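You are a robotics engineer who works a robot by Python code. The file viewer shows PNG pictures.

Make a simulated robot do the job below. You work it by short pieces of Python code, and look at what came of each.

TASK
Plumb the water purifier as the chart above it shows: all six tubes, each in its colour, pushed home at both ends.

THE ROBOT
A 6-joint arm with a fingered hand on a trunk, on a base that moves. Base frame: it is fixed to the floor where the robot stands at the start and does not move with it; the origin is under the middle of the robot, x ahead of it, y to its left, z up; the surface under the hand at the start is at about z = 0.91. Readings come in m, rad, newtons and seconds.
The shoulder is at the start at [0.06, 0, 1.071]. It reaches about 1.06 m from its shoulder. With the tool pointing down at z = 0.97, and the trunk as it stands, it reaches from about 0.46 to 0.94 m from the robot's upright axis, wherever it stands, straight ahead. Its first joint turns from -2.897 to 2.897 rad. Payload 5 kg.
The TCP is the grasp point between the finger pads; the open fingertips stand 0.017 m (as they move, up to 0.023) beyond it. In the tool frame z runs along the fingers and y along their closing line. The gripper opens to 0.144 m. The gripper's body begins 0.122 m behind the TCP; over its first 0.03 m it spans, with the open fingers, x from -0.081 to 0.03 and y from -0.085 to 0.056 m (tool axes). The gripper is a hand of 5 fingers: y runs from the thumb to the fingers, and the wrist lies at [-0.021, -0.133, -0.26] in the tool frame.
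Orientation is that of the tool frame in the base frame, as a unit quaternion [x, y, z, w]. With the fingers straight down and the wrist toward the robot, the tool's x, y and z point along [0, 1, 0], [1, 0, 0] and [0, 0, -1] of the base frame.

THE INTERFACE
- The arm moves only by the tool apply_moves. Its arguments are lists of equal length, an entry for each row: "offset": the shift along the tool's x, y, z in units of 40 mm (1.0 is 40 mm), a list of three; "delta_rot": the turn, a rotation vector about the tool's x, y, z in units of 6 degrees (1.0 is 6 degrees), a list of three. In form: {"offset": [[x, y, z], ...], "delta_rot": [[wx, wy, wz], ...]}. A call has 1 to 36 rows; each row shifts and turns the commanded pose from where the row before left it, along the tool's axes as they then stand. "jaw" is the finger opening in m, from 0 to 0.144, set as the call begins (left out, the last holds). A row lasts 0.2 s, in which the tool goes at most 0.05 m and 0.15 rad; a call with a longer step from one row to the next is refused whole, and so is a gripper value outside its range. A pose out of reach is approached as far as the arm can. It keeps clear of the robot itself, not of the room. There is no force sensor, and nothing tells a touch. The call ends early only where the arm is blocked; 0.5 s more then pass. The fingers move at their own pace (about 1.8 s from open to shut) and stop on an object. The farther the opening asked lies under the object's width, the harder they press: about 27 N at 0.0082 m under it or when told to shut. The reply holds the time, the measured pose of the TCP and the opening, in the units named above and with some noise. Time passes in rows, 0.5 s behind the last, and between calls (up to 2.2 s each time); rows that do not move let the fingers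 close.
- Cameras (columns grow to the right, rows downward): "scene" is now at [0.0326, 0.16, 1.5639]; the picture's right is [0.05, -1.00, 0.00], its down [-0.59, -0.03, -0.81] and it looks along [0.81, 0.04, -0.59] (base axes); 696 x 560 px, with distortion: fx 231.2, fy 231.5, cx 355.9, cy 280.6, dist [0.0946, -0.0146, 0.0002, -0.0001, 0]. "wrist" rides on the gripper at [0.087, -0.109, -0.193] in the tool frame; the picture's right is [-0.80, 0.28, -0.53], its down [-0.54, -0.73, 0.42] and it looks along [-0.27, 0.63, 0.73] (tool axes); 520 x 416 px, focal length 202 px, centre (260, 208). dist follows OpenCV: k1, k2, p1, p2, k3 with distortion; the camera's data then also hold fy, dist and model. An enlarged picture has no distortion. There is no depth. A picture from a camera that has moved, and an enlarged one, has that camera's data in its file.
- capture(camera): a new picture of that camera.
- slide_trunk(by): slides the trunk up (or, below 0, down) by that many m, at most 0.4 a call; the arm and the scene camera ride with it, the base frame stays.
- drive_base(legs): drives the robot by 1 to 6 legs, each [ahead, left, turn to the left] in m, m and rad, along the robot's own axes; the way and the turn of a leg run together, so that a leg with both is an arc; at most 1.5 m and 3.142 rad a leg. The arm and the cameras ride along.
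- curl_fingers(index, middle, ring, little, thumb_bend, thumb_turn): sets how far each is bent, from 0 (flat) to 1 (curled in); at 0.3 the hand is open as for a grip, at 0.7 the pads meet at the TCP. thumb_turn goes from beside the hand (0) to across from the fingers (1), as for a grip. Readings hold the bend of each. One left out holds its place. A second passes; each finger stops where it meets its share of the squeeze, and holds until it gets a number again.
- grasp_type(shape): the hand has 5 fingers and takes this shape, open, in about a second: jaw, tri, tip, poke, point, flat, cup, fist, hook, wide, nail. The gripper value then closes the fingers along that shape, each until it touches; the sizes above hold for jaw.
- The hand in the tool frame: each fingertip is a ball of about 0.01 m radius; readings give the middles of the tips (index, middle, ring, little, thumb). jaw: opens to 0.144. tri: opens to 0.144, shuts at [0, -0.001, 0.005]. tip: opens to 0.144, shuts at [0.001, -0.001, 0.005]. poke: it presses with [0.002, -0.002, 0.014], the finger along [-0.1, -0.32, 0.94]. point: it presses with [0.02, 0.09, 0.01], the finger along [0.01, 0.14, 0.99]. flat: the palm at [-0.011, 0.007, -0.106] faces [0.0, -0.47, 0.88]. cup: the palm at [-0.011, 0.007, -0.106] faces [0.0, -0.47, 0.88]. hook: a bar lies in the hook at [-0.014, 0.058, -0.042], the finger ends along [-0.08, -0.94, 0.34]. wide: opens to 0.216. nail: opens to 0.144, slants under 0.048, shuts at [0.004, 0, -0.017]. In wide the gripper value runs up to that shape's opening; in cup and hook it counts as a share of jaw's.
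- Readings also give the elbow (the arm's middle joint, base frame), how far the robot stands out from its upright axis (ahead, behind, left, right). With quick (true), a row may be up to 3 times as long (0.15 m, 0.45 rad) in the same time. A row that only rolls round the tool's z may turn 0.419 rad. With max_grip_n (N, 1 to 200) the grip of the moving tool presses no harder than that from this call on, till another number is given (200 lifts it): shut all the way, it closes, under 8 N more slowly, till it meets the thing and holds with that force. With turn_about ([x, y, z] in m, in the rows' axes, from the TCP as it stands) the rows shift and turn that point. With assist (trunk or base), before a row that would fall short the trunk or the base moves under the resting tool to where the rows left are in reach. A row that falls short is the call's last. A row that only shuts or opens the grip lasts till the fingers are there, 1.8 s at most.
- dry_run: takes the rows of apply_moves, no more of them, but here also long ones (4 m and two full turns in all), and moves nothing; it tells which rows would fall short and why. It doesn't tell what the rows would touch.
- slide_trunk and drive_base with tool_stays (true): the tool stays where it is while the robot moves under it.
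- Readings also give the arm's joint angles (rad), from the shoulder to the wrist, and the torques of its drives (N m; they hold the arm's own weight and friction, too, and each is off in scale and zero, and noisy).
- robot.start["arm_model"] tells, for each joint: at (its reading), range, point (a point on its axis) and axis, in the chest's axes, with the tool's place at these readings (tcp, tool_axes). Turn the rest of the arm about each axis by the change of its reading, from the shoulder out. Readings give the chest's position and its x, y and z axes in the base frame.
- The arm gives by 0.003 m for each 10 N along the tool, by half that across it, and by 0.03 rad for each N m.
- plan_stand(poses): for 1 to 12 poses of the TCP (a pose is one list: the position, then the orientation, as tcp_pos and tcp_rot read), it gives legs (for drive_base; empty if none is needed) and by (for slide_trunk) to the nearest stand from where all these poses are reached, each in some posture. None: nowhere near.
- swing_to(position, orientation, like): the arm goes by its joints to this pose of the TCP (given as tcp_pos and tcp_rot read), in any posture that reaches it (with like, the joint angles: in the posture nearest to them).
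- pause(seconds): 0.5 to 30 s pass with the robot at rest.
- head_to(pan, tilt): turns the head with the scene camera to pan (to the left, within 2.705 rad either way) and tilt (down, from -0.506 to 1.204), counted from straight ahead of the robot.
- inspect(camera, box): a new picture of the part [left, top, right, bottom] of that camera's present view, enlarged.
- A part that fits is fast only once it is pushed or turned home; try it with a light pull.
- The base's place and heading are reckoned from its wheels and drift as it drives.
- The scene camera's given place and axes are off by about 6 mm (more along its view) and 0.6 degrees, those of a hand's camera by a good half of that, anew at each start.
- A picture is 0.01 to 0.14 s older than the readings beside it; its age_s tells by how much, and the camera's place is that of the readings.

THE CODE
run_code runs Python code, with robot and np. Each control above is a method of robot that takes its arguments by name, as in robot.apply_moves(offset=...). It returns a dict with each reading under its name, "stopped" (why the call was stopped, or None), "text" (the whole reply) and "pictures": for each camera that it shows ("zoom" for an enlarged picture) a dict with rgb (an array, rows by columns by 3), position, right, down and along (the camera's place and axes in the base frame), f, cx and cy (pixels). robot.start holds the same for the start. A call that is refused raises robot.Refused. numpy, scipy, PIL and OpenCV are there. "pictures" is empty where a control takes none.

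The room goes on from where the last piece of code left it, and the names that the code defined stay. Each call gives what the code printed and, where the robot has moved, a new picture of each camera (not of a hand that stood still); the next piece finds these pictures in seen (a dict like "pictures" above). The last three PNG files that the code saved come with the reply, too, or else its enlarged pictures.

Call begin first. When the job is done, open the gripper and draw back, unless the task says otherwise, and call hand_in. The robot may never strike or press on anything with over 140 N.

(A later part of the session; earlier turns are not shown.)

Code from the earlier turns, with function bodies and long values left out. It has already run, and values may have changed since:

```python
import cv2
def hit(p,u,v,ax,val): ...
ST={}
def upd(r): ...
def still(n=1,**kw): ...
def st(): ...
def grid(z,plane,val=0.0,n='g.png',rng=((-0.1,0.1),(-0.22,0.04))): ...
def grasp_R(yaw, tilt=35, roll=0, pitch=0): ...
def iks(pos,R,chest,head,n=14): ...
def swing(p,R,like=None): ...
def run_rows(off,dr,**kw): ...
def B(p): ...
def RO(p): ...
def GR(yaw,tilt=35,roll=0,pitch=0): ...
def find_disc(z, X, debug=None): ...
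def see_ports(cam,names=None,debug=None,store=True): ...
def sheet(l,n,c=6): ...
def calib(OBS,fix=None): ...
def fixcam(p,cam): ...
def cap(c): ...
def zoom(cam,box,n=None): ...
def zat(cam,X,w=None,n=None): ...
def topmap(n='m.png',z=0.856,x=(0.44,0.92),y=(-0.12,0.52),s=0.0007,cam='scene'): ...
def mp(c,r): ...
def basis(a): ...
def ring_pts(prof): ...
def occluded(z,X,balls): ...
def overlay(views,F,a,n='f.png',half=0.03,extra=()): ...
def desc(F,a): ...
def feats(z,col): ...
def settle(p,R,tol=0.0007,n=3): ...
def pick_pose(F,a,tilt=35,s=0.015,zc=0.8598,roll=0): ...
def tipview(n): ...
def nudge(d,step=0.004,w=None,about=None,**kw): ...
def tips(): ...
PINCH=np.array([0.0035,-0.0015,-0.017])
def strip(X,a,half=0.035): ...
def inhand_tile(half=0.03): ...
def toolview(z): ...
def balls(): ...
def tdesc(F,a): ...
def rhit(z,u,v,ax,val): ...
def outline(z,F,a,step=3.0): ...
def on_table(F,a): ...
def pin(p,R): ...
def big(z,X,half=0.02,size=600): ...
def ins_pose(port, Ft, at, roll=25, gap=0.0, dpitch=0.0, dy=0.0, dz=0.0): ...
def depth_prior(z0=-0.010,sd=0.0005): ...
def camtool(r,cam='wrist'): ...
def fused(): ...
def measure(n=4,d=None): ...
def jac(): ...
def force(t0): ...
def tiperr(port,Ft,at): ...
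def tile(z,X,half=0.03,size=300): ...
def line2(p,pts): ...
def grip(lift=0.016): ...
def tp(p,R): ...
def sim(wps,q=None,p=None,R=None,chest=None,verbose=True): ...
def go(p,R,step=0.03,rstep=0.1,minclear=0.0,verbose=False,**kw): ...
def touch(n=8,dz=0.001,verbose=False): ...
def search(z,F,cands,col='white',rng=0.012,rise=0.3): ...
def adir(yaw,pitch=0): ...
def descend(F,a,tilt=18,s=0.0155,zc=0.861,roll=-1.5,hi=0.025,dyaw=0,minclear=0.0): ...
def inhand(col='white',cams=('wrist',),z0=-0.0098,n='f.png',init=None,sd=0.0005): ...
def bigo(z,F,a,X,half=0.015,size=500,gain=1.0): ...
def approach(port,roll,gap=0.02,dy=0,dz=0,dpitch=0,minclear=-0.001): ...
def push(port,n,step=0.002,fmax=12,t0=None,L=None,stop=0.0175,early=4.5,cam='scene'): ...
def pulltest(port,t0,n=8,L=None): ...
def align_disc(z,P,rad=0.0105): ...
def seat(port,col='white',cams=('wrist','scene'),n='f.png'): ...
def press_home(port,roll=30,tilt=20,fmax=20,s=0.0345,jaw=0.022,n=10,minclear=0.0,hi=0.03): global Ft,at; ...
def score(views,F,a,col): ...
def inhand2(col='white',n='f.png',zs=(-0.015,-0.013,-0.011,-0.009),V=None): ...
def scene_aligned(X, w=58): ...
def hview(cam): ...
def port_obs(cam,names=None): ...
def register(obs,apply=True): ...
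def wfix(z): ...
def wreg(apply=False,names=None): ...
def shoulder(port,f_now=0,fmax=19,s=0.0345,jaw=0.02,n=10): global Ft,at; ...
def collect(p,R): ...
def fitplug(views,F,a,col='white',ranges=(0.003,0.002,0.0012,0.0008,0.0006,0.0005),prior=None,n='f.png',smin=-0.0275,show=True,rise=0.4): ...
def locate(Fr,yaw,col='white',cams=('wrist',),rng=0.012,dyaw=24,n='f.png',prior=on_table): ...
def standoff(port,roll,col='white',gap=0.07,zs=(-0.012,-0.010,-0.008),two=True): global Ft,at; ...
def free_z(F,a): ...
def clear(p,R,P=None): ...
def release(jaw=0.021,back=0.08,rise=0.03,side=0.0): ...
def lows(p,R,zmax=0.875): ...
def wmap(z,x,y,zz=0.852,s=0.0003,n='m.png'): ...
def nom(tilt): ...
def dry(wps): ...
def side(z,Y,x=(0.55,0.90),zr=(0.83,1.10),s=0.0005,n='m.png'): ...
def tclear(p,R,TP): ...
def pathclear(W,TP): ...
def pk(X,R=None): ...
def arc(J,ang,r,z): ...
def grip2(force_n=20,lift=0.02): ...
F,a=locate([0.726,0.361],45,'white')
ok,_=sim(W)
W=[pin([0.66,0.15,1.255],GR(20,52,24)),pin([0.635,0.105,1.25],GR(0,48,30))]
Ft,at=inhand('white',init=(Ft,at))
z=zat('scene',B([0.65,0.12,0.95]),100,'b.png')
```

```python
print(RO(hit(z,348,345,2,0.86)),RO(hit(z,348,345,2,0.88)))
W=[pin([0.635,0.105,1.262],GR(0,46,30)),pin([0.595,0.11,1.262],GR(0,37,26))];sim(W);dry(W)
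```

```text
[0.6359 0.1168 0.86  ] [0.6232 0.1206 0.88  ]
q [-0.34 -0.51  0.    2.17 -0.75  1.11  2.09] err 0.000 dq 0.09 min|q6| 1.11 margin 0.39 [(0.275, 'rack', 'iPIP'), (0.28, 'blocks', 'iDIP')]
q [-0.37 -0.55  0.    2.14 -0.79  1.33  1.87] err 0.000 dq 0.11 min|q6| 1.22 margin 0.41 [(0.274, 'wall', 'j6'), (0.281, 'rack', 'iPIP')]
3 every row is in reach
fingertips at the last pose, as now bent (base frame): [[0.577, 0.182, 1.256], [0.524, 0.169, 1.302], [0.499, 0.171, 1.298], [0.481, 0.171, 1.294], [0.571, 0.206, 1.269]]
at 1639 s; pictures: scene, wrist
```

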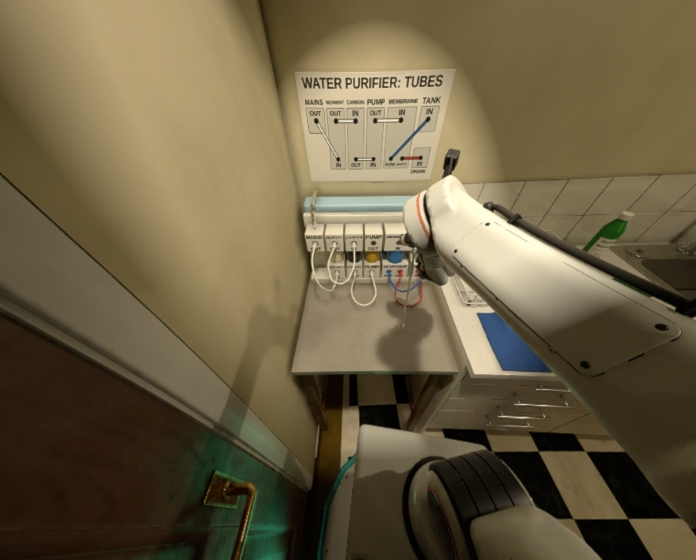

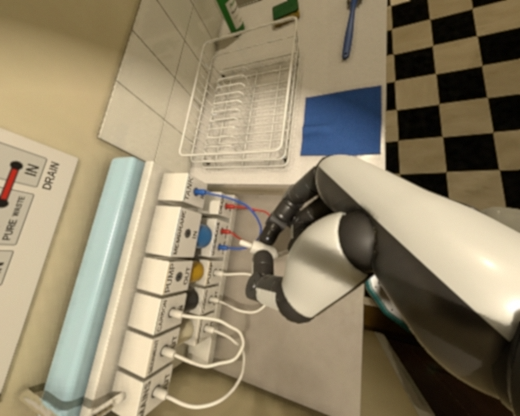

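```python
for w in W: go(*w,step=0.008,rstep=0.03)
upd(robot.pause(seconds=4))
W=[pin([0.615,0.105,1.235],GR(0,40,27)),pin([0.68,0.10,1.21],GR(0,42,28)),pin([0.742,0.097,1.165],GR(0,38,28))]
for w in W: go(*w,step=0.012,rstep=0.05);print(ST['r']['opening'],*tips())
z=zat('scene',B([0.68,0.10,0.92]),70,'c.png')
go(*pin([0.785,0.093,1.105],GR(0,28,26)),step=0.01,rstep=0.04,verbose=True);measure(2)
Ft,at=inhand2('white',zs=(-0.012,-0.010,-0.008))
z=zat('scene',B([0.72,0.10,0.95]),70,'b.png')
for roll in (15,22,30,38,45): print(roll,clear(*ins_pose('membin',Ft,at,roll,gap=0.0))[:3])
```

```text
0.0066 [ 0.0045  0.0121 -0.0159] [ 0.0039 -0.0165 -0.0175]
0.006 [ 0.0045  0.0121 -0.0159] [ 0.0031 -0.0156 -0.0179]
0.0058 [ 0.0045  0.0121 -0.0159] [ 0.0031 -0.0156 -0.0179]
q [-0.21  0.12  0.    1.86 -0.61  0.95  1.85] err 0.000 dq 0.08 min|q6| 0.89 margin 0.59 [(0.087, 'tank', 'iPIP'), (0.095, 'blocks', 'itip')]
scene shift px [[-0.1, 1.0], [-0.1, 0.9]]
[2.66 2.5 ] tool F [ 0.0167 -0.0021 -0.0066] a [ 0.9499 -0.0212  0.3118] tilt 18.2 side -1.2 pivot [ 0.004  -0.0018 -0.0107]
[2.66 2.48] tool F [ 0.0167 -0.0021 -0.0065] a [ 0.9503 -0.0232  0.3105] tilt 18.1 side -1.3 pivot [ 0.004  -0.0018 -0.0107]
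[2.64 2.49] tool F [ 0.0167 -0.0022 -0.0066] a [ 0.9507 -0.0232  0.3091] tilt 18.0 side -1.3 pivot [ 0.004  -0.0019 -0.0108]
open 0.0058 [ 0.0045  0.0121 -0.0159] [ 0.0031 -0.0156 -0.0179]
15 [(0.004, 'blocks', 'itip'), (0.028, 'tank', 'iPIP'), (0.079, 'plate', 'itip')]
22 [(0.004, 'blocks', 'itip'), (0.024, 'tank', 'iPIP'), (0.079, 'plate', 'itip')]
30 [(0.004, 'blocks', 'itip'), (0.021, 'tank', 'iPIP'), (0.079, 'plate', 'itip')]
38 [(0.004, 'blocks', 'itip'), (0.018, 'tank', 'iMCP'), (0.079, 'plate', 'itip')]
45 [(0.004, 'blocks', 'itip'), (0.006, 'tank', 'iMCP'), (0.079, 'plate', 'itip')]
at 1658 s; pictures: scene, wrist, c.png, f.png, b.png
```

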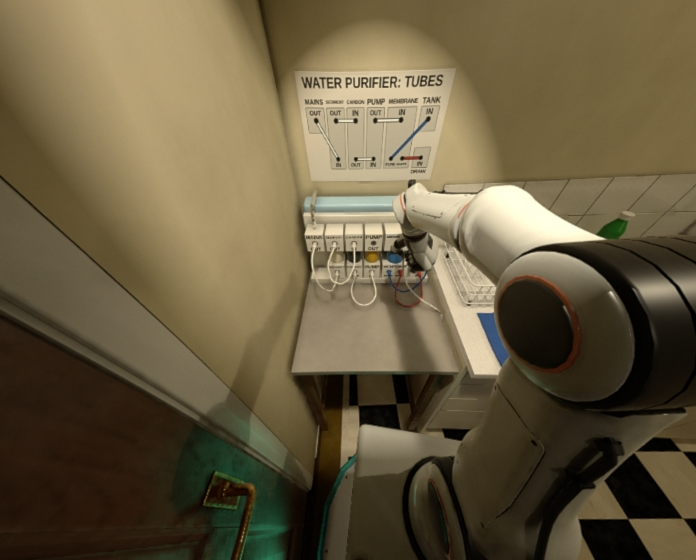

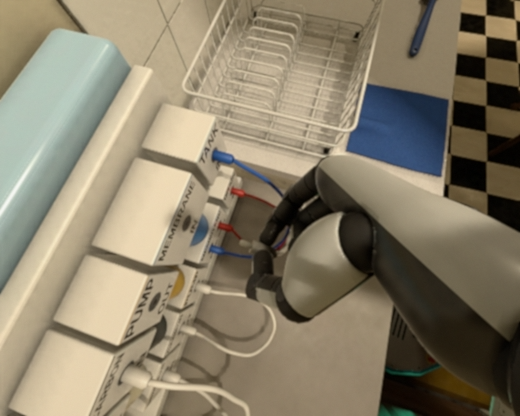

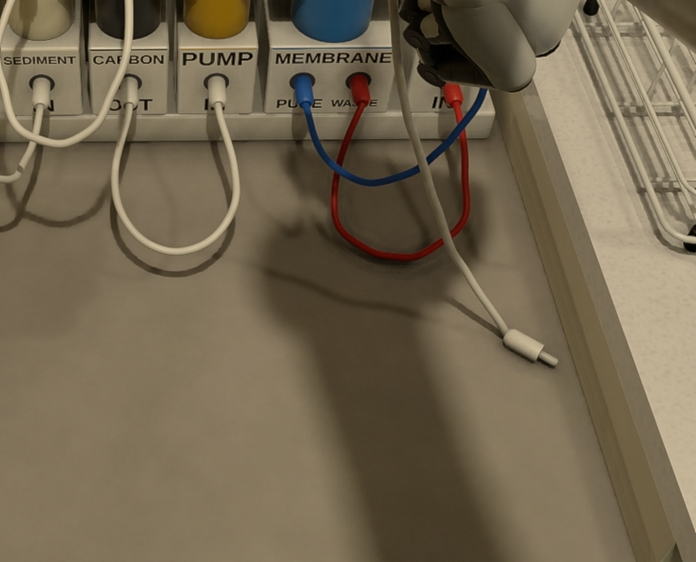

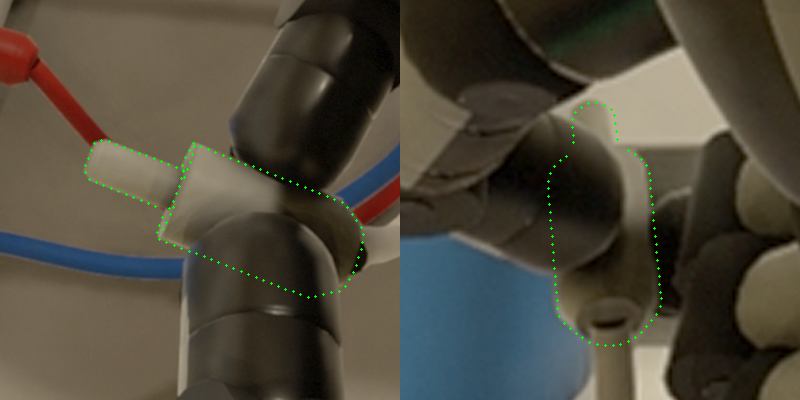

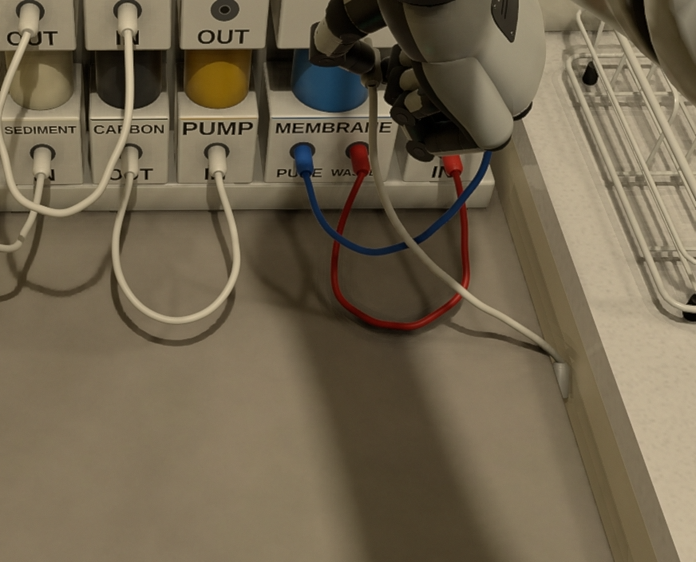

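```python
W=[pin([0.74,0.06,1.17],GR(5,38,24)),pin([0.71,0.05,1.26],GR(10,48,22)),pin([0.66,0.18,1.262],GR(0,48,26)),pin([0.615,0.30,1.262],GR(-10,48,32))]
ok,_=sim(W);dry(W)
if ok:
    for w in W: go(*w,step=0.01,rstep=0.05);print(ST['r']['opening'],*tips())
    upd(robot.pause(seconds=4))
    Ft,at=inhand('white',init=(Ft,at))
    z=zat('scene',B([0.65,0.22,0.95]),100,'b.png')
```

```text
q [-0.15 -0.14  0.    2.04 -0.61  0.83  1.86] err 0.000 dq 0.09 min|q6| 0.83 margin 0.52 [(0.1, 'tank', 'iDIP'), (0.111, 'blocks', 'itip')]
q [-0.12 -0.35  0.    2.09 -0.58  0.82  1.79] err 0.000 dq 0.06 min|q6| 0.82 margin 0.48 [(0.152, 'tank', 'iDIP'), (0.16, 'blocks', 'iDIP')]
q [-0.61 -0.37  0.    2.09 -1.01  1.23  2.39] err 0.000 dq 0.15 min|q6| 0.89 margin 0.45 [(0.189, 'wall', 'j6'), (0.221, 'blocks', 'iDIP')]
q [-0.98 -0.21  0.    1.95 -1.17  1.58  2.76] err 0.000 dq 0.09 min|q6| 1.31 margin 0.24 [(0.055, 'wall', 'j6'), (0.268, 'blocks', 'iDIP')]
17 every row is in reach
fingertips at the last pose, as now bent (base frame): [[0.567, 0.371, 1.256], [0.506, 0.369, 1.292], [0.483, 0.377, 1.284], [0.466, 0.382, 1.278], [0.565, 0.394, 1.271]]
0.0058 [ 0.0045  0.0121 -0.0159] [ 0.0031 -0.0156 -0.0179]
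0.0059 [ 0.0045  0.0121 -0.0159] [ 0.0038 -0.0155 -0.0184]
0.0059 [ 0.0045  0.0121 -0.0159] [ 0.0038 -0.0155 -0.0184]
0.0059 [ 0.0045  0.0121 -0.0159] [ 0.0038 -0.0155 -0.0184]
tool F [ 0.0164 -0.0013 -0.0056] a [ 0.9494 -0.0222  0.3134] tilt 18.3 side -1.3 pivot [ 0.004  -0.001  -0.0097] open 0.0059 [ 0.0045  0.0121 -0.0159] [ 0.0038 -0.0155 -0.0184]
at 1676 s; pictures: scene, wrist, f.png, b.png
```

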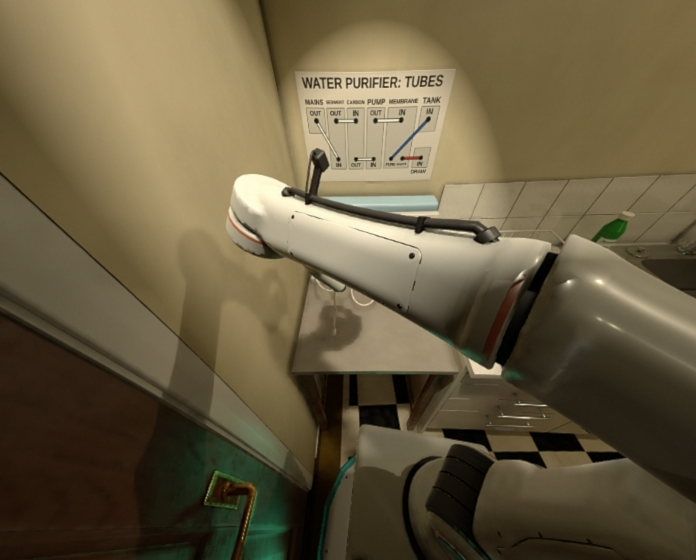

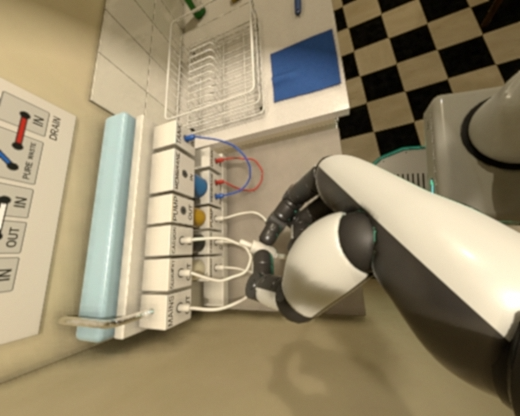

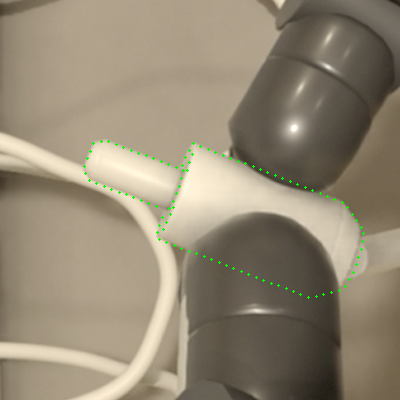

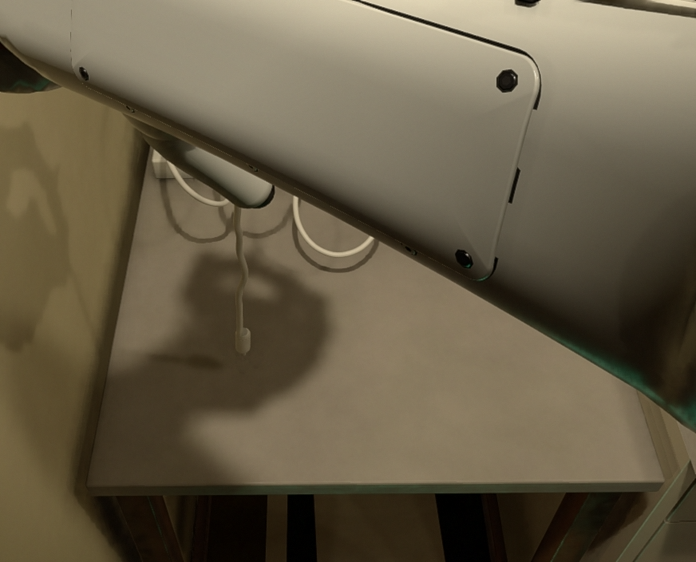

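```python
W=[pin([0.565,0.29,1.262],GR(-5,46,32))]
ok,_=sim(W);dry(W)
for w in W: go(*w,step=0.006,rstep=0.03)
upd(robot.pause(seconds=4))
W=[pin([0.585,0.28,1.232],GR(-5,45,32)),pin([0.665,0.235,1.205],GR(-10,42,30)),pin([0.73,0.18,1.165],GR(-10,36,28))]
ok,_=sim(W)
for w in W: go(*w,step=0.012,rstep=0.05);print(ST['r']['opening'],*tips())
z=zat('scene',B([0.68,0.18,0.92]),70,'c.png')
go(*pin([0.785,0.125,1.115],GR(-5,26,26)),step=0.01,rstep=0.04,verbose=True);measure(2)
z=zat('scene',B([0.72,0.15,0.95]),70,'b.png')
```

```text
q [-1.03 -0.37  0.    2.06 -1.13  1.59  2.67] err 0.000 dq 0.08 min|q6| 1.58 margin 0.28 [(0.07, 'wall', 'j6'), (0.312, 'carbin', 'iDIP')]
2 every row is in reach
fingertips at the last pose, as now bent (base frame): [[0.521, 0.355, 1.255], [0.462, 0.348, 1.293], [0.438, 0.353, 1.285], [0.421, 0.357, 1.28], [0.518, 0.379, 1.271]]
q [-0.95 -0.35  0.    2.11 -1.07  1.46  2.69] err 0.000 dq 0.07 min|q6| 1.46 margin 0.31 [(0.091, 'wall', 'j6'), (0.301, 'carbin', 'iDIP')]
q [-0.72 -0.18  0.    2.02 -1.    1.32  2.6 ] err 0.000 dq 0.06 min|q6| 1.32 margin 0.33 [(0.105, 'wall', 'j6'), (0.223, 'carbin', 'itip')]
q [-0.5  -0.04  0.    1.93 -0.86  1.16  2.38] err 0.000 dq 0.06 min|q6| 1.16 margin 0.45 [(0.141, 'wall', 'j6'), (0.159, 'blocks', 'itip')]
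0.0058 [ 0.0045  0.0121 -0.0159] [ 0.0037 -0.0151 -0.0184]
0.0059 [ 0.0045  0.0121 -0.0159] [ 0.0037 -0.0151 -0.0184]
0.0059 [ 0.0045  0.0121 -0.0159] [ 0.0037 -0.0151 -0.0184]
q [-0.29  0.15  0.    1.79 -0.68  1.09  1.94] err 0.000 dq 0.11 min|q6| 1.09 margin 0.66 [(0.096, 'blocks', 'ttip'), (0.111, 'tank', 'iPIP')]
at 1697 s; pictures: scene, wrist, c.png, b.png
```

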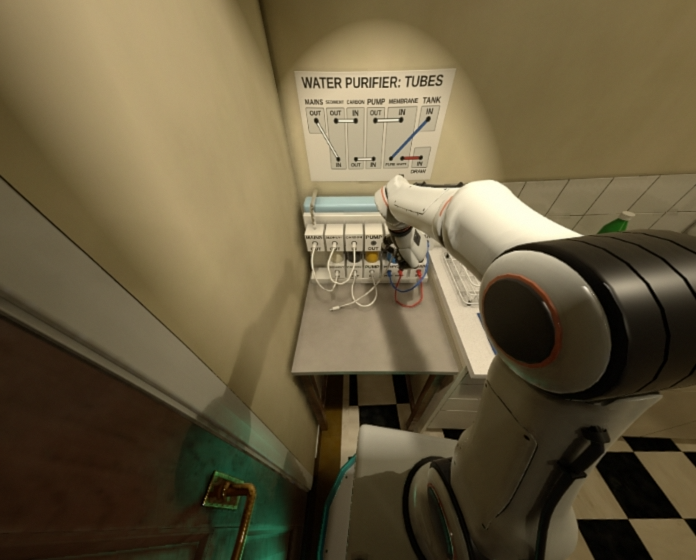

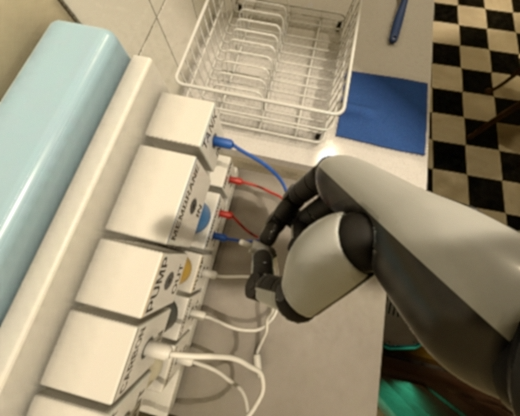

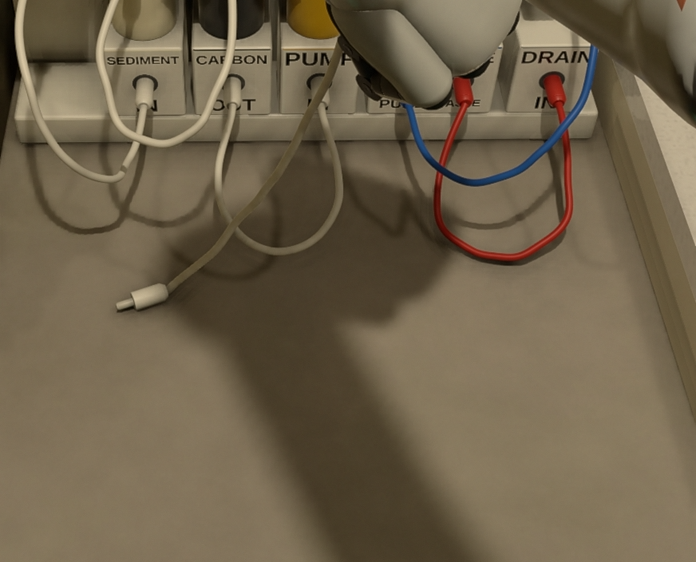

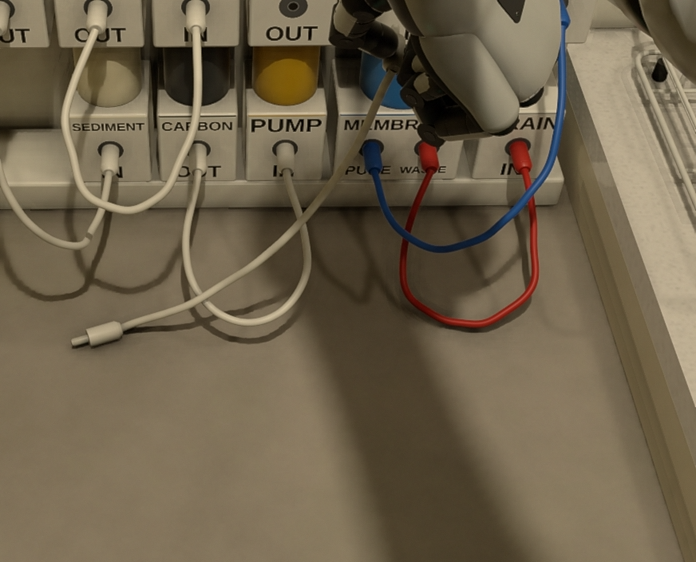

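```python
for uv in ((122,329),(88,338),(72,342)): print(RO(hit(z,*uv,2,0.8565)))
W=[pin([0.70,0.10,1.11],GR(0,26,22)),pin([0.63,0.06,1.04],GR(5,22,12)),pin([0.60,0.03,0.95],GR(10,18,4)),pin([0.59,0.02,0.872],GR(10,18,-1.5))]
sim(W);dry(W)
```

```text
[0.751  0.3273 0.8565]
[0.7422 0.3546 0.8565]
[0.7383 0.3672 0.8565]
q [-0.28 -0.08  0.    2.07 -0.72  1.02  1.91] err 0.000 dq 0.10 min|q6| 1.02 margin 0.49 [(0.125, 'blocks', 'itip'), (0.129, 'tank', 'iPIP')]
q [-0.27 -0.17  0.    2.35 -0.93  0.9   2.01] err 0.000 dq 0.07 min|q6| 0.90 margin 0.21 [(0.131, 'rack', 'iPIP'), (0.16, 'counter', 'iDIP')]
q [-0.26 -0.03  0.    2.52 -1.29  0.75  2.34] err 0.000 dq 0.11 min|q6| 0.75 margin 0.05 [(0.085, 'counter', 'iPIP'), (0.09, 'table', 'itip')]
q [-0.31  0.23  0.    2.56 -1.74  0.78  2.87] err 0.000 dq 0.18 min|q6| 0.74 margin 0.01 [(0.012, 'table', 'tIP'), (0.055, 'counter', 'lMCP')]
14 every row is in reach
fingertips at the last pose, as now bent (base frame): [[0.588, 0.09, 0.872], [0.548, 0.095, 0.93], [0.523, 0.089, 0.932], [0.505, 0.084, 0.933], [0.578, 0.116, 0.873]]
at 1697 s; pictures: scene, wrist
```

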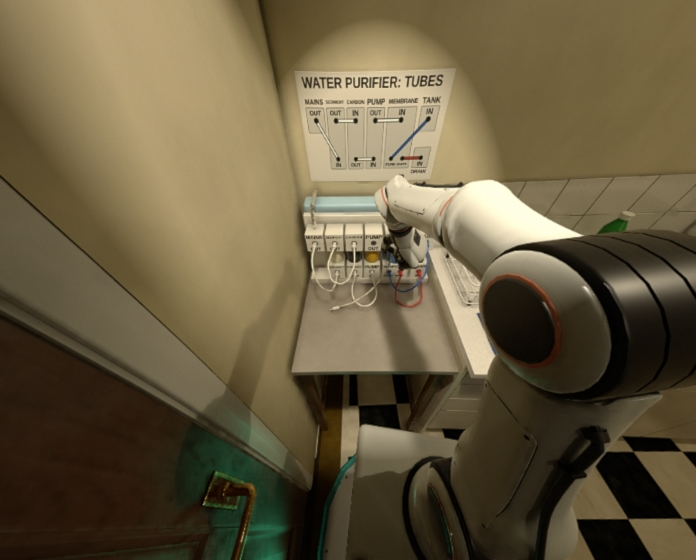

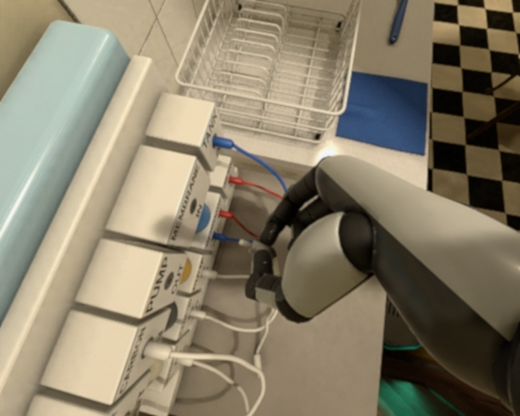

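```python
W=[pin([0.70,0.10,1.11],GR(0,26,22)),pin([0.63,0.07,1.08],GR(5,20,10))]
for w in W: go(*w,step=0.01,rstep=0.05,verbose=True)
z=zat('scene',B([0.68,0.18,0.92]),80,'c.png')
print(clear(ST['p']-[0,0,0.15],ST['R'])[:3])
upd(robot.slide_trunk(by=-0.15));upd(robot.head_to(pan=0.13,tilt=0.68))
z=zat('scene',B([0.68,0.18,0.88]),90,'b.png');print(ST['r']['opening'])
```

```text
q [-0.28 -0.08  0.    2.07 -0.72  1.02  1.91] err 0.000 dq 0.10 min|q6| 1.02 margin 0.49 [(0.125, 'blocks', 'itip'), (0.129, 'tank', 'iPIP')]
q [-0.32 -0.2   0.    2.27 -0.95  1.08  1.88] err 0.000 dq 0.07 min|q6| 1.04 margin 0.29 [(0.151, 'rack', 'iPIP'), (0.18, 'tank', 'iDIP')]
[(0.067, 'table', 'iDIP'), (0.107, 'counter', 'iPIP'), (0.133, 'rack', 'iMCP')]
0.0062
at 1706 s; pictures: scene, wrist, c.png, b.png
```

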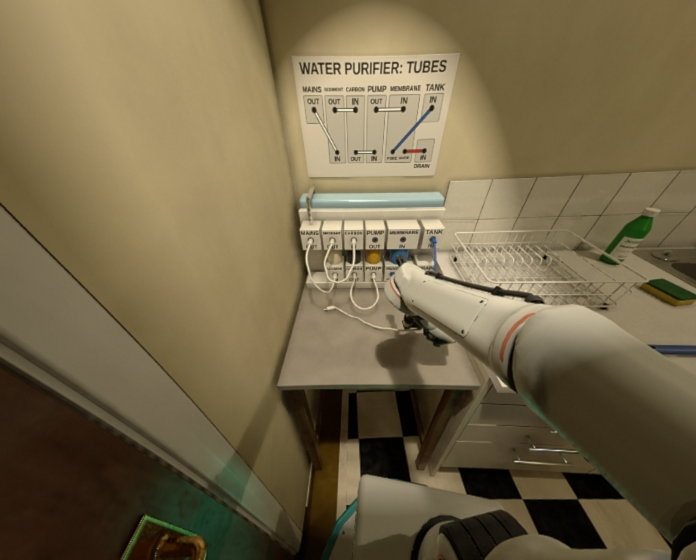

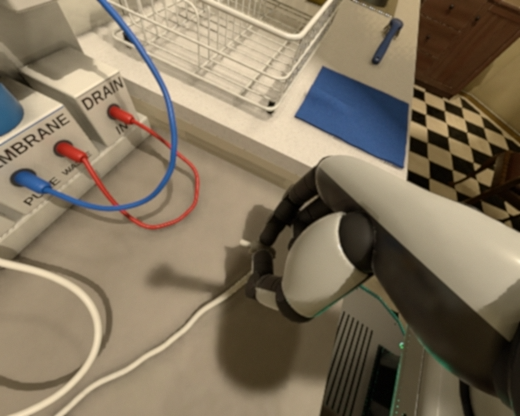

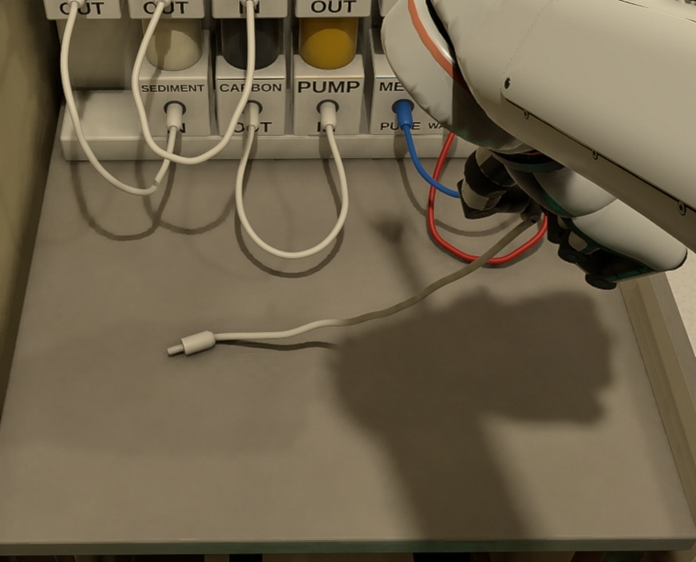

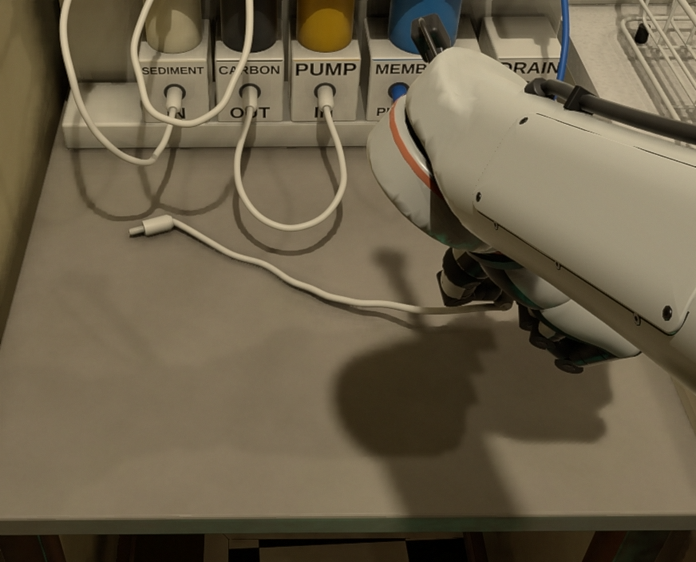

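```python
upd(robot.slide_trunk(by=0.15));upd(robot.head_to(pan=0.13,tilt=0.8))
W=[pin([0.66,0.17,1.18],GR(20,38,12)),pin([0.675,0.24,1.265],GR(50,55,15)),pin([0.675,0.25,1.275],GR(85,70,12)),pin([0.675,0.25,1.28],GR(95,88,12))]
ok,_=sim(W);dry(W)
```

```text
q [-0.5  -0.36  0.    2.25 -0.94  0.93  2.  ] err 0.000 dq 0.04 min|q6| 0.93 margin 0.30 [(0.176, 'rack', 'iPIP'), (0.216, 'tank', 'iDIP')]
q [-0.31 -0.44  0.    2.23  0.04  0.5   1.08] err 0.000 dq 0.26 min|q6| 0.50 margin 0.31 [(0.209, 'wall', 'tIP'), (0.217, 'blocks', 'iDIP')]
q [ 0.04 -0.18  0.    2.14  1.04  1.12 -0.55] err 0.000 dq 0.37 min|q6| 0.51 margin 0.33 [(0.211, 'wall', 'tIP'), (0.213, 'blocks', 'lMCP')]
q [ 0.1  -0.01  0.    2.16  1.18  1.46 -0.83] err 0.000 dq 0.09 min|q6| 1.21 margin 0.41 [(0.19, 'blocks', 'lMCP'), (0.203, 'carbin', 'lPIP')]
22 every row is in reach
fingertips at the last pose, as now bent (base frame): [[0.644, 0.348, 1.278], [0.643, 0.278, 1.266], [0.638, 0.265, 1.244], [0.635, 0.257, 1.228], [0.618, 0.339, 1.282]]
at 1709 s; pictures: scene, wrist
```

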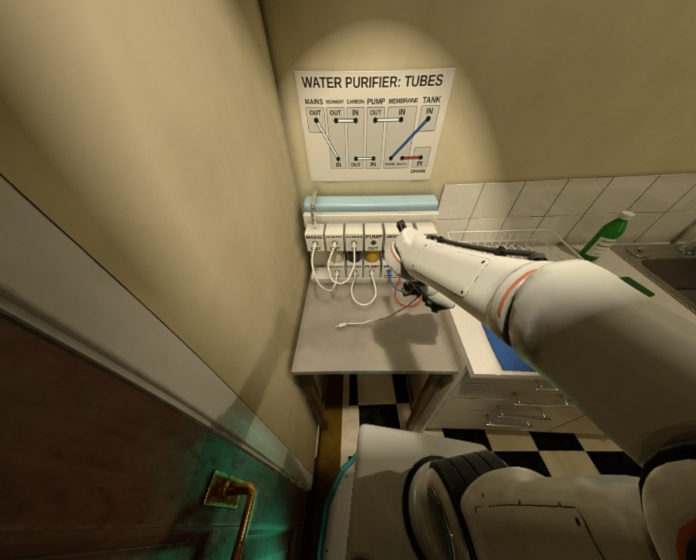

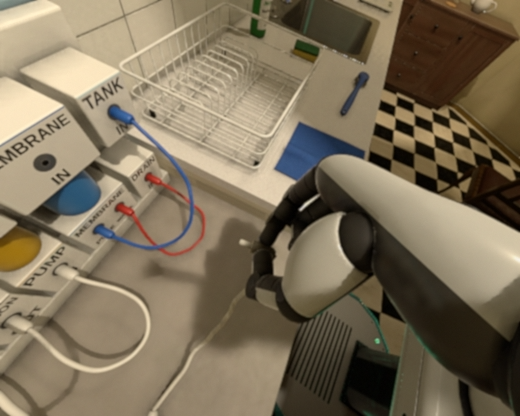

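```python
L=[]
for w in W:
    go(*w,step=0.012,rstep=0.04);print(ST['r']['opening'],*tips());still(2)
    X=ST['p']+ST['R']@PINCH+[0,0,-0.03];L.append(big(zat('scene',X,90),X,0.07,450)[0])
sheet(L,'a.png',4)
Ft,at=inhand('white',init=(Ft,at))
```

```text
0.0062 [ 0.0045  0.0121 -0.0159] [ 0.0032 -0.0154 -0.0175]
0.0058 [ 0.0045  0.0121 -0.0159] [ 0.0039 -0.0155 -0.0173]
0.0056 [ 0.0045  0.0121 -0.0159] [ 0.0039 -0.0155 -0.0173]
0.0056 [ 0.0045  0.0121 -0.0159] [ 0.0039 -0.0155 -0.0173]
tool F [ 0.0165 -0.0015 -0.0053] a [0.9448 0.0009 0.3278] tilt 19.1 side 0.1 pivot [ 0.004  -0.0015 -0.0096] open 0.0056 [ 0.0045  0.0121 -0.0159] [ 0.0039 -0.0155 -0.0173]
at 1725 s; pictures: scene, wrist, a.png, f.png
```

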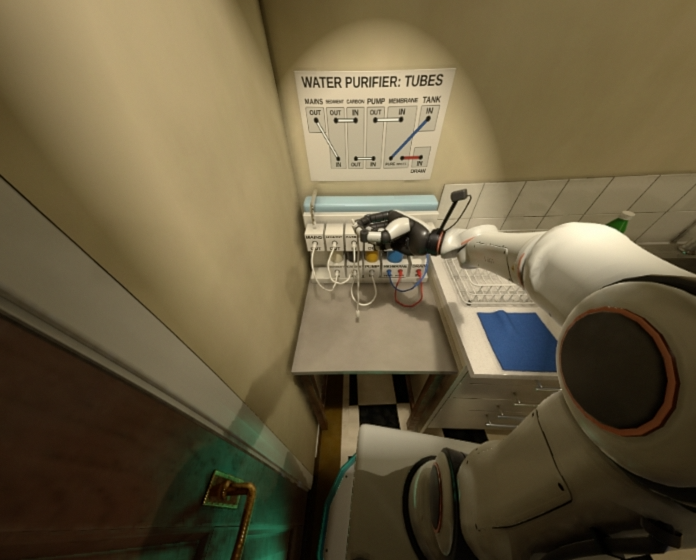

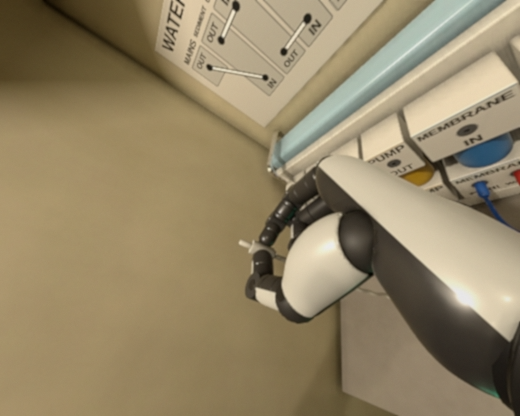

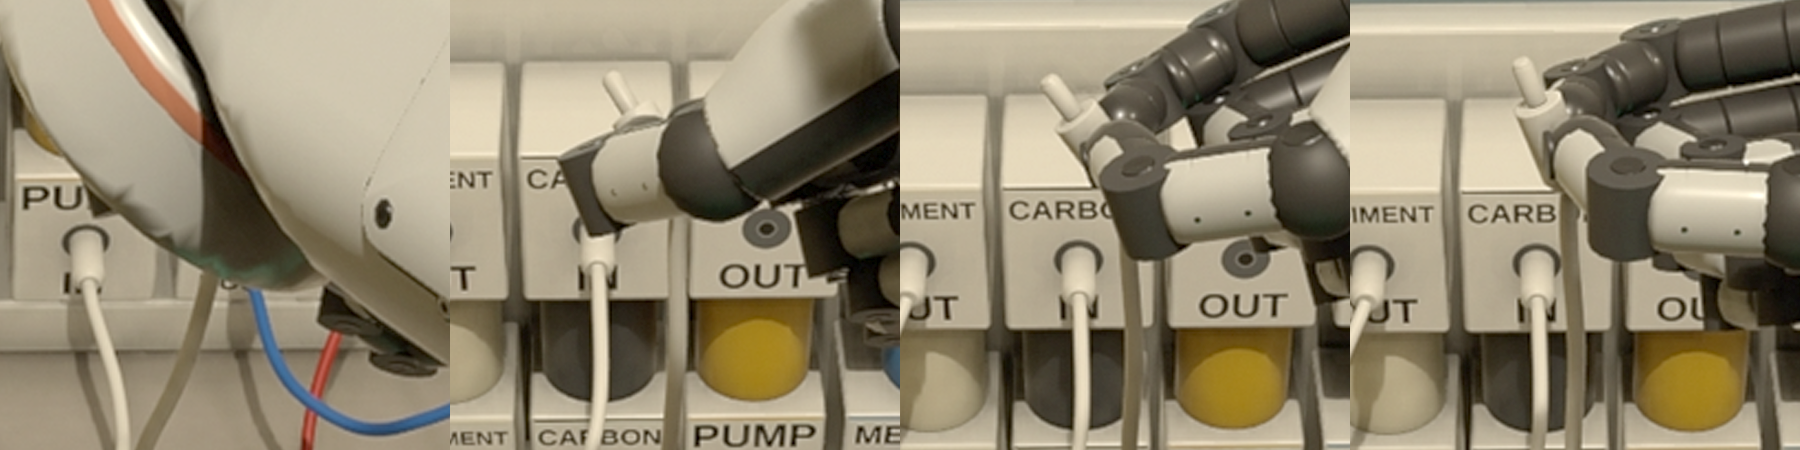

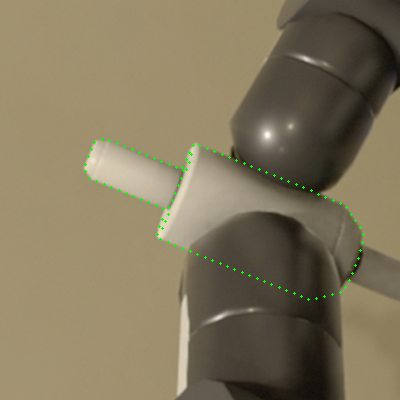

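```python
L=[];L2=[]
for tl in (72,58,46):
    go(*pin([0.675,0.25,1.275],GR(100,tl,-5)),step=0.012,rstep=0.03);still(3)
    X=ST['p']+ST['R']@PINCH+[0,0,-0.04];L.append(big(zat('scene',X,90),X,0.09,450)[0]);L2.append(cv2.resize(inhand_tile(),(450,450)))
sheet(L+L2,'a.png',3);st()
```

```text
p [0.6324 0.3526 1.2596] quat [0.524, 0.755, 0.264, -0.293] open 0.0055 q [ 0.    -0.145  0.     1.983  0.805  1.157 -0.897] chest [0.1013 0.1136 1.1261] hd 0.001
at 1735 s; pictures: scene, wrist, a.png
```

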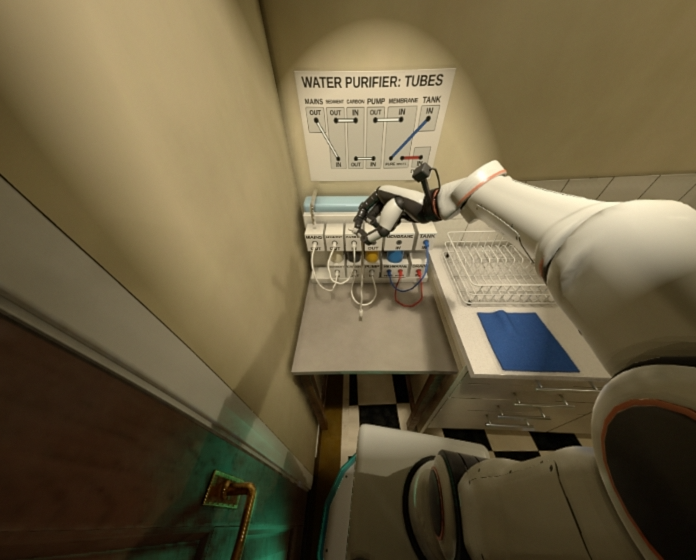

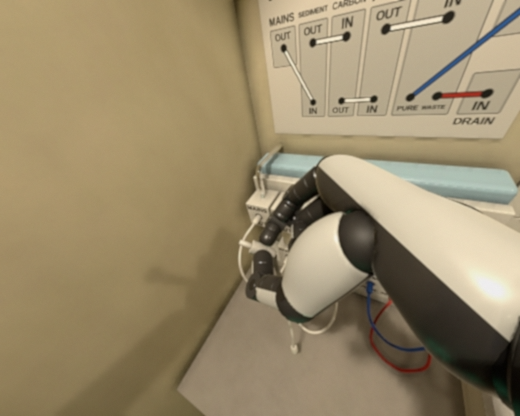

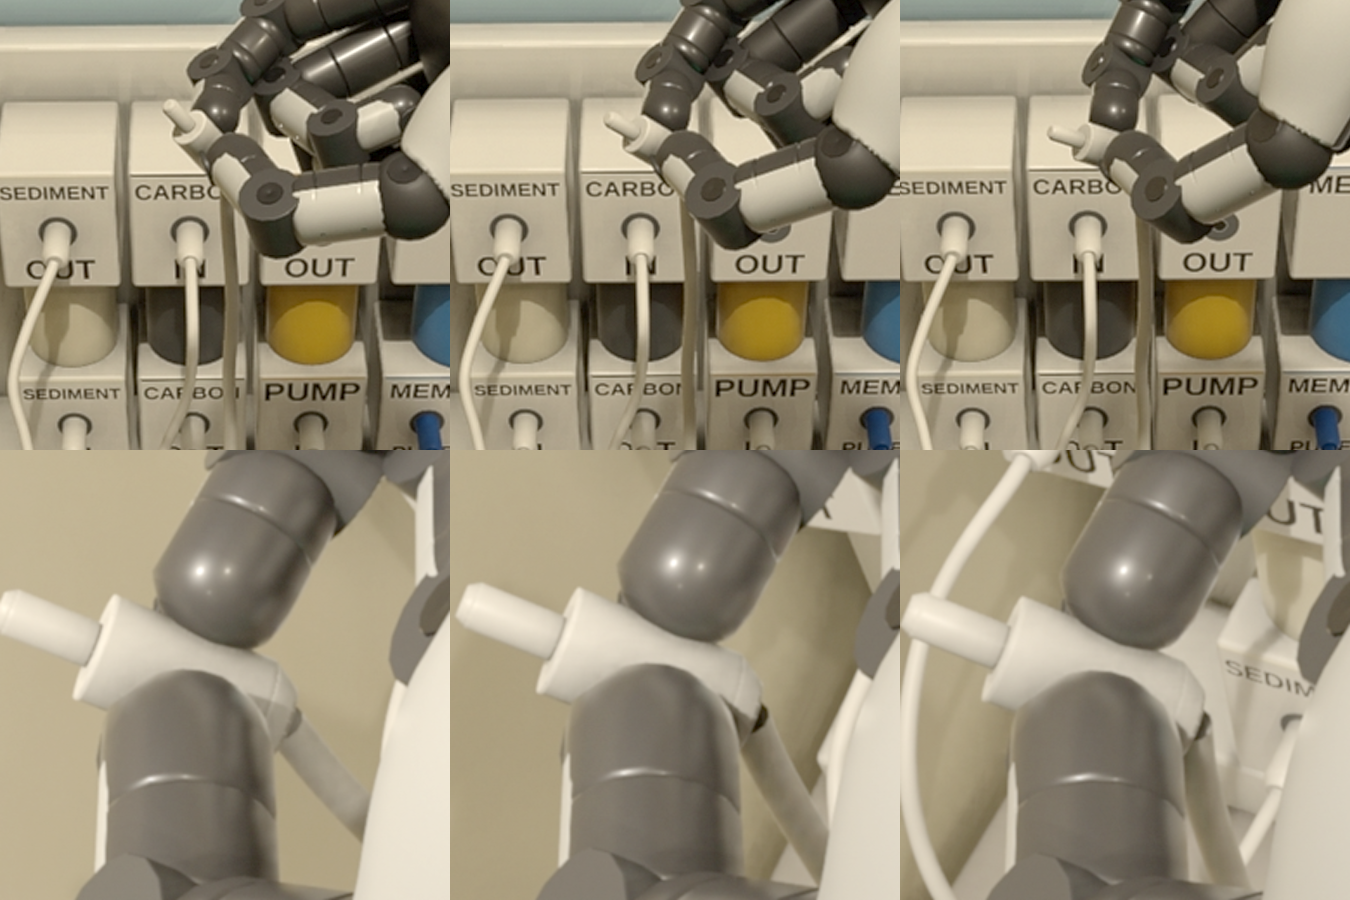

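```python
W1=[pin([0.58,0.19,1.265],GR(125,42,0)),pin([0.505,0.15,1.262],GR(140,38,0))]
W2=[pin([0.52,0.148,1.228],GR(140,38,0)),pin([0.58,0.14,1.214],GR(130,38,0)),pin([0.66,0.13,1.195],GR(110,36,0)),pin([0.70,0.122,1.178],GR(70,34,10))]
W3=[pin([0.745,0.113,1.163],GR(25,32,20)),pin([0.795,0.10,1.13],GR(0,26,24))]
sim(W1+W2+W3);dry(W1+W2+W3)
```

```text
q [ 0.16 -0.08  0.    1.88  0.37  1.8  -1.37] err 0.000 dq 0.14 min|q6| 1.30 margin 0.60 [(0.221, 'blocks', 'lPIP'), (0.227, 'wall', 'iDIP')]
q [ 0.24 -0.13  0.    1.9   0.09  2.13 -1.78] err 0.000 dq 0.14 min|q6| 1.91 margin 0.66 [(0.272, 'wall', 'iDIP'), (0.276, 'blocks', 'lMCP')]
q [ 0.23 -0.07  0.    1.93  0.14  2.03 -1.78] err 0.000 dq 0.05 min|q6| 2.03 margin 0.64 [(0.282, 'blocks', 'lMCP'), (0.293, 'wall', 'iPIP')]
q [ 0.24  0.01  0.    1.88  0.29  1.84 -1.6 ] err 0.000 dq 0.07 min|q6| 1.84 margin 0.65 [(0.231, 'blocks', 'lMCP'), (0.242, 'tank', 'lMCP')]
q [ 0.22  0.02  0.    1.9   0.52  1.42 -1.25] err 0.000 dq 0.11 min|q6| 1.42 margin 0.67 [(0.176, 'blocks', 'lPIP'), (0.181, 'tank', 'lPIP')]
q [ 0.07 -0.14  0.    2.05  0.39  0.84 -0.19] err 0.000 dq 0.17 min|q6| 0.84 margin 0.52 [(0.154, 'blocks', 'iPIP'), (0.172, 'tank', 'rPIP')]
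q [-0.17 -0.09  0.    1.98 -0.43  0.82  1.35] err 0.000 dq 0.21 min|q6| 0.71 margin 0.51 [(0.127, 'blocks', 'iDIP'), (0.139, 'tank', 'iPIP')]
q [-0.24  0.15  0.    1.75 -0.66  1.09  1.78] err 0.000 dq 0.11 min|q6| 0.87 margin 0.62 [(0.086, 'blocks', 'itip'), (0.092, 'tank', 'iDIP')]
38 every row is in reach
fingertips at the last pose, as now bent (base frame): [[0.756, 0.203, 1.139], [0.714, 0.183, 1.192], [0.688, 0.179, 1.191], [0.67, 0.175, 1.189], [0.746, 0.227, 1.151]]
at 1735 s; pictures: scene, wrist
```

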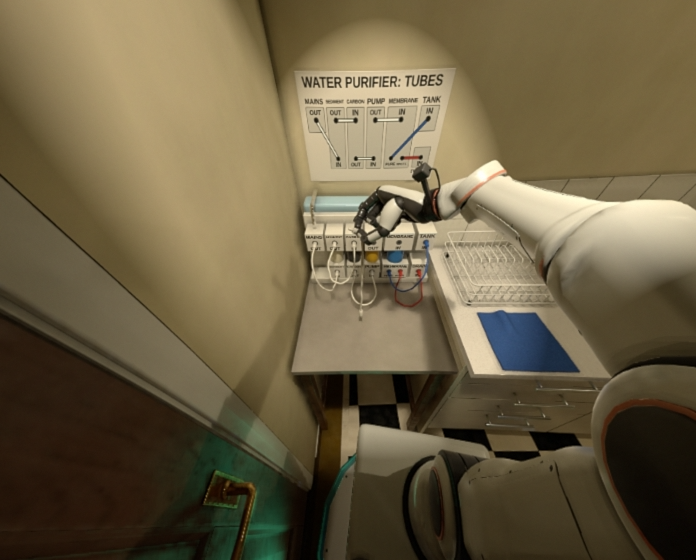

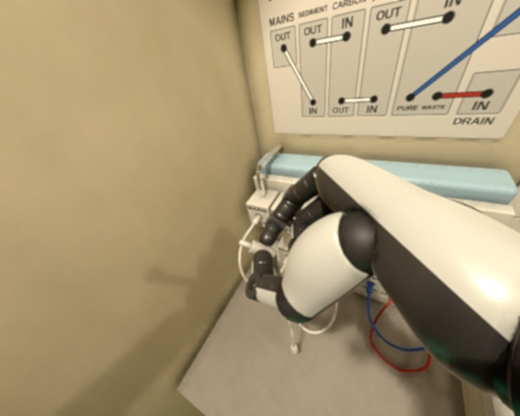

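```python
for w in W1: go(*w,step=0.008,rstep=0.04)
upd(robot.pause(seconds=4))
X=B([0.56,0.15,0.87]);L=[]
def snap(): L.append(big(zat('scene',X,58),X,0.13,400)[0])
snap()
W2=[pin([0.52,0.148,1.228],GR(140,38,0)),pin([0.56,0.143,1.220],GR(135,38,0)),pin([0.61,0.137,1.213],GR(125,38,0)),pin([0.665,0.13,1.195],GR(110,36,0)),pin([0.70,0.122,1.178],GR(95,34,5))]
for w in W2: go(*w,step=0.007,rstep=0.04);snap()
sheet(L,'a.png',3);print(ST['r']['opening'])
```

```text
0.0053
at 1756 s; pictures: scene, wrist, a.png
```

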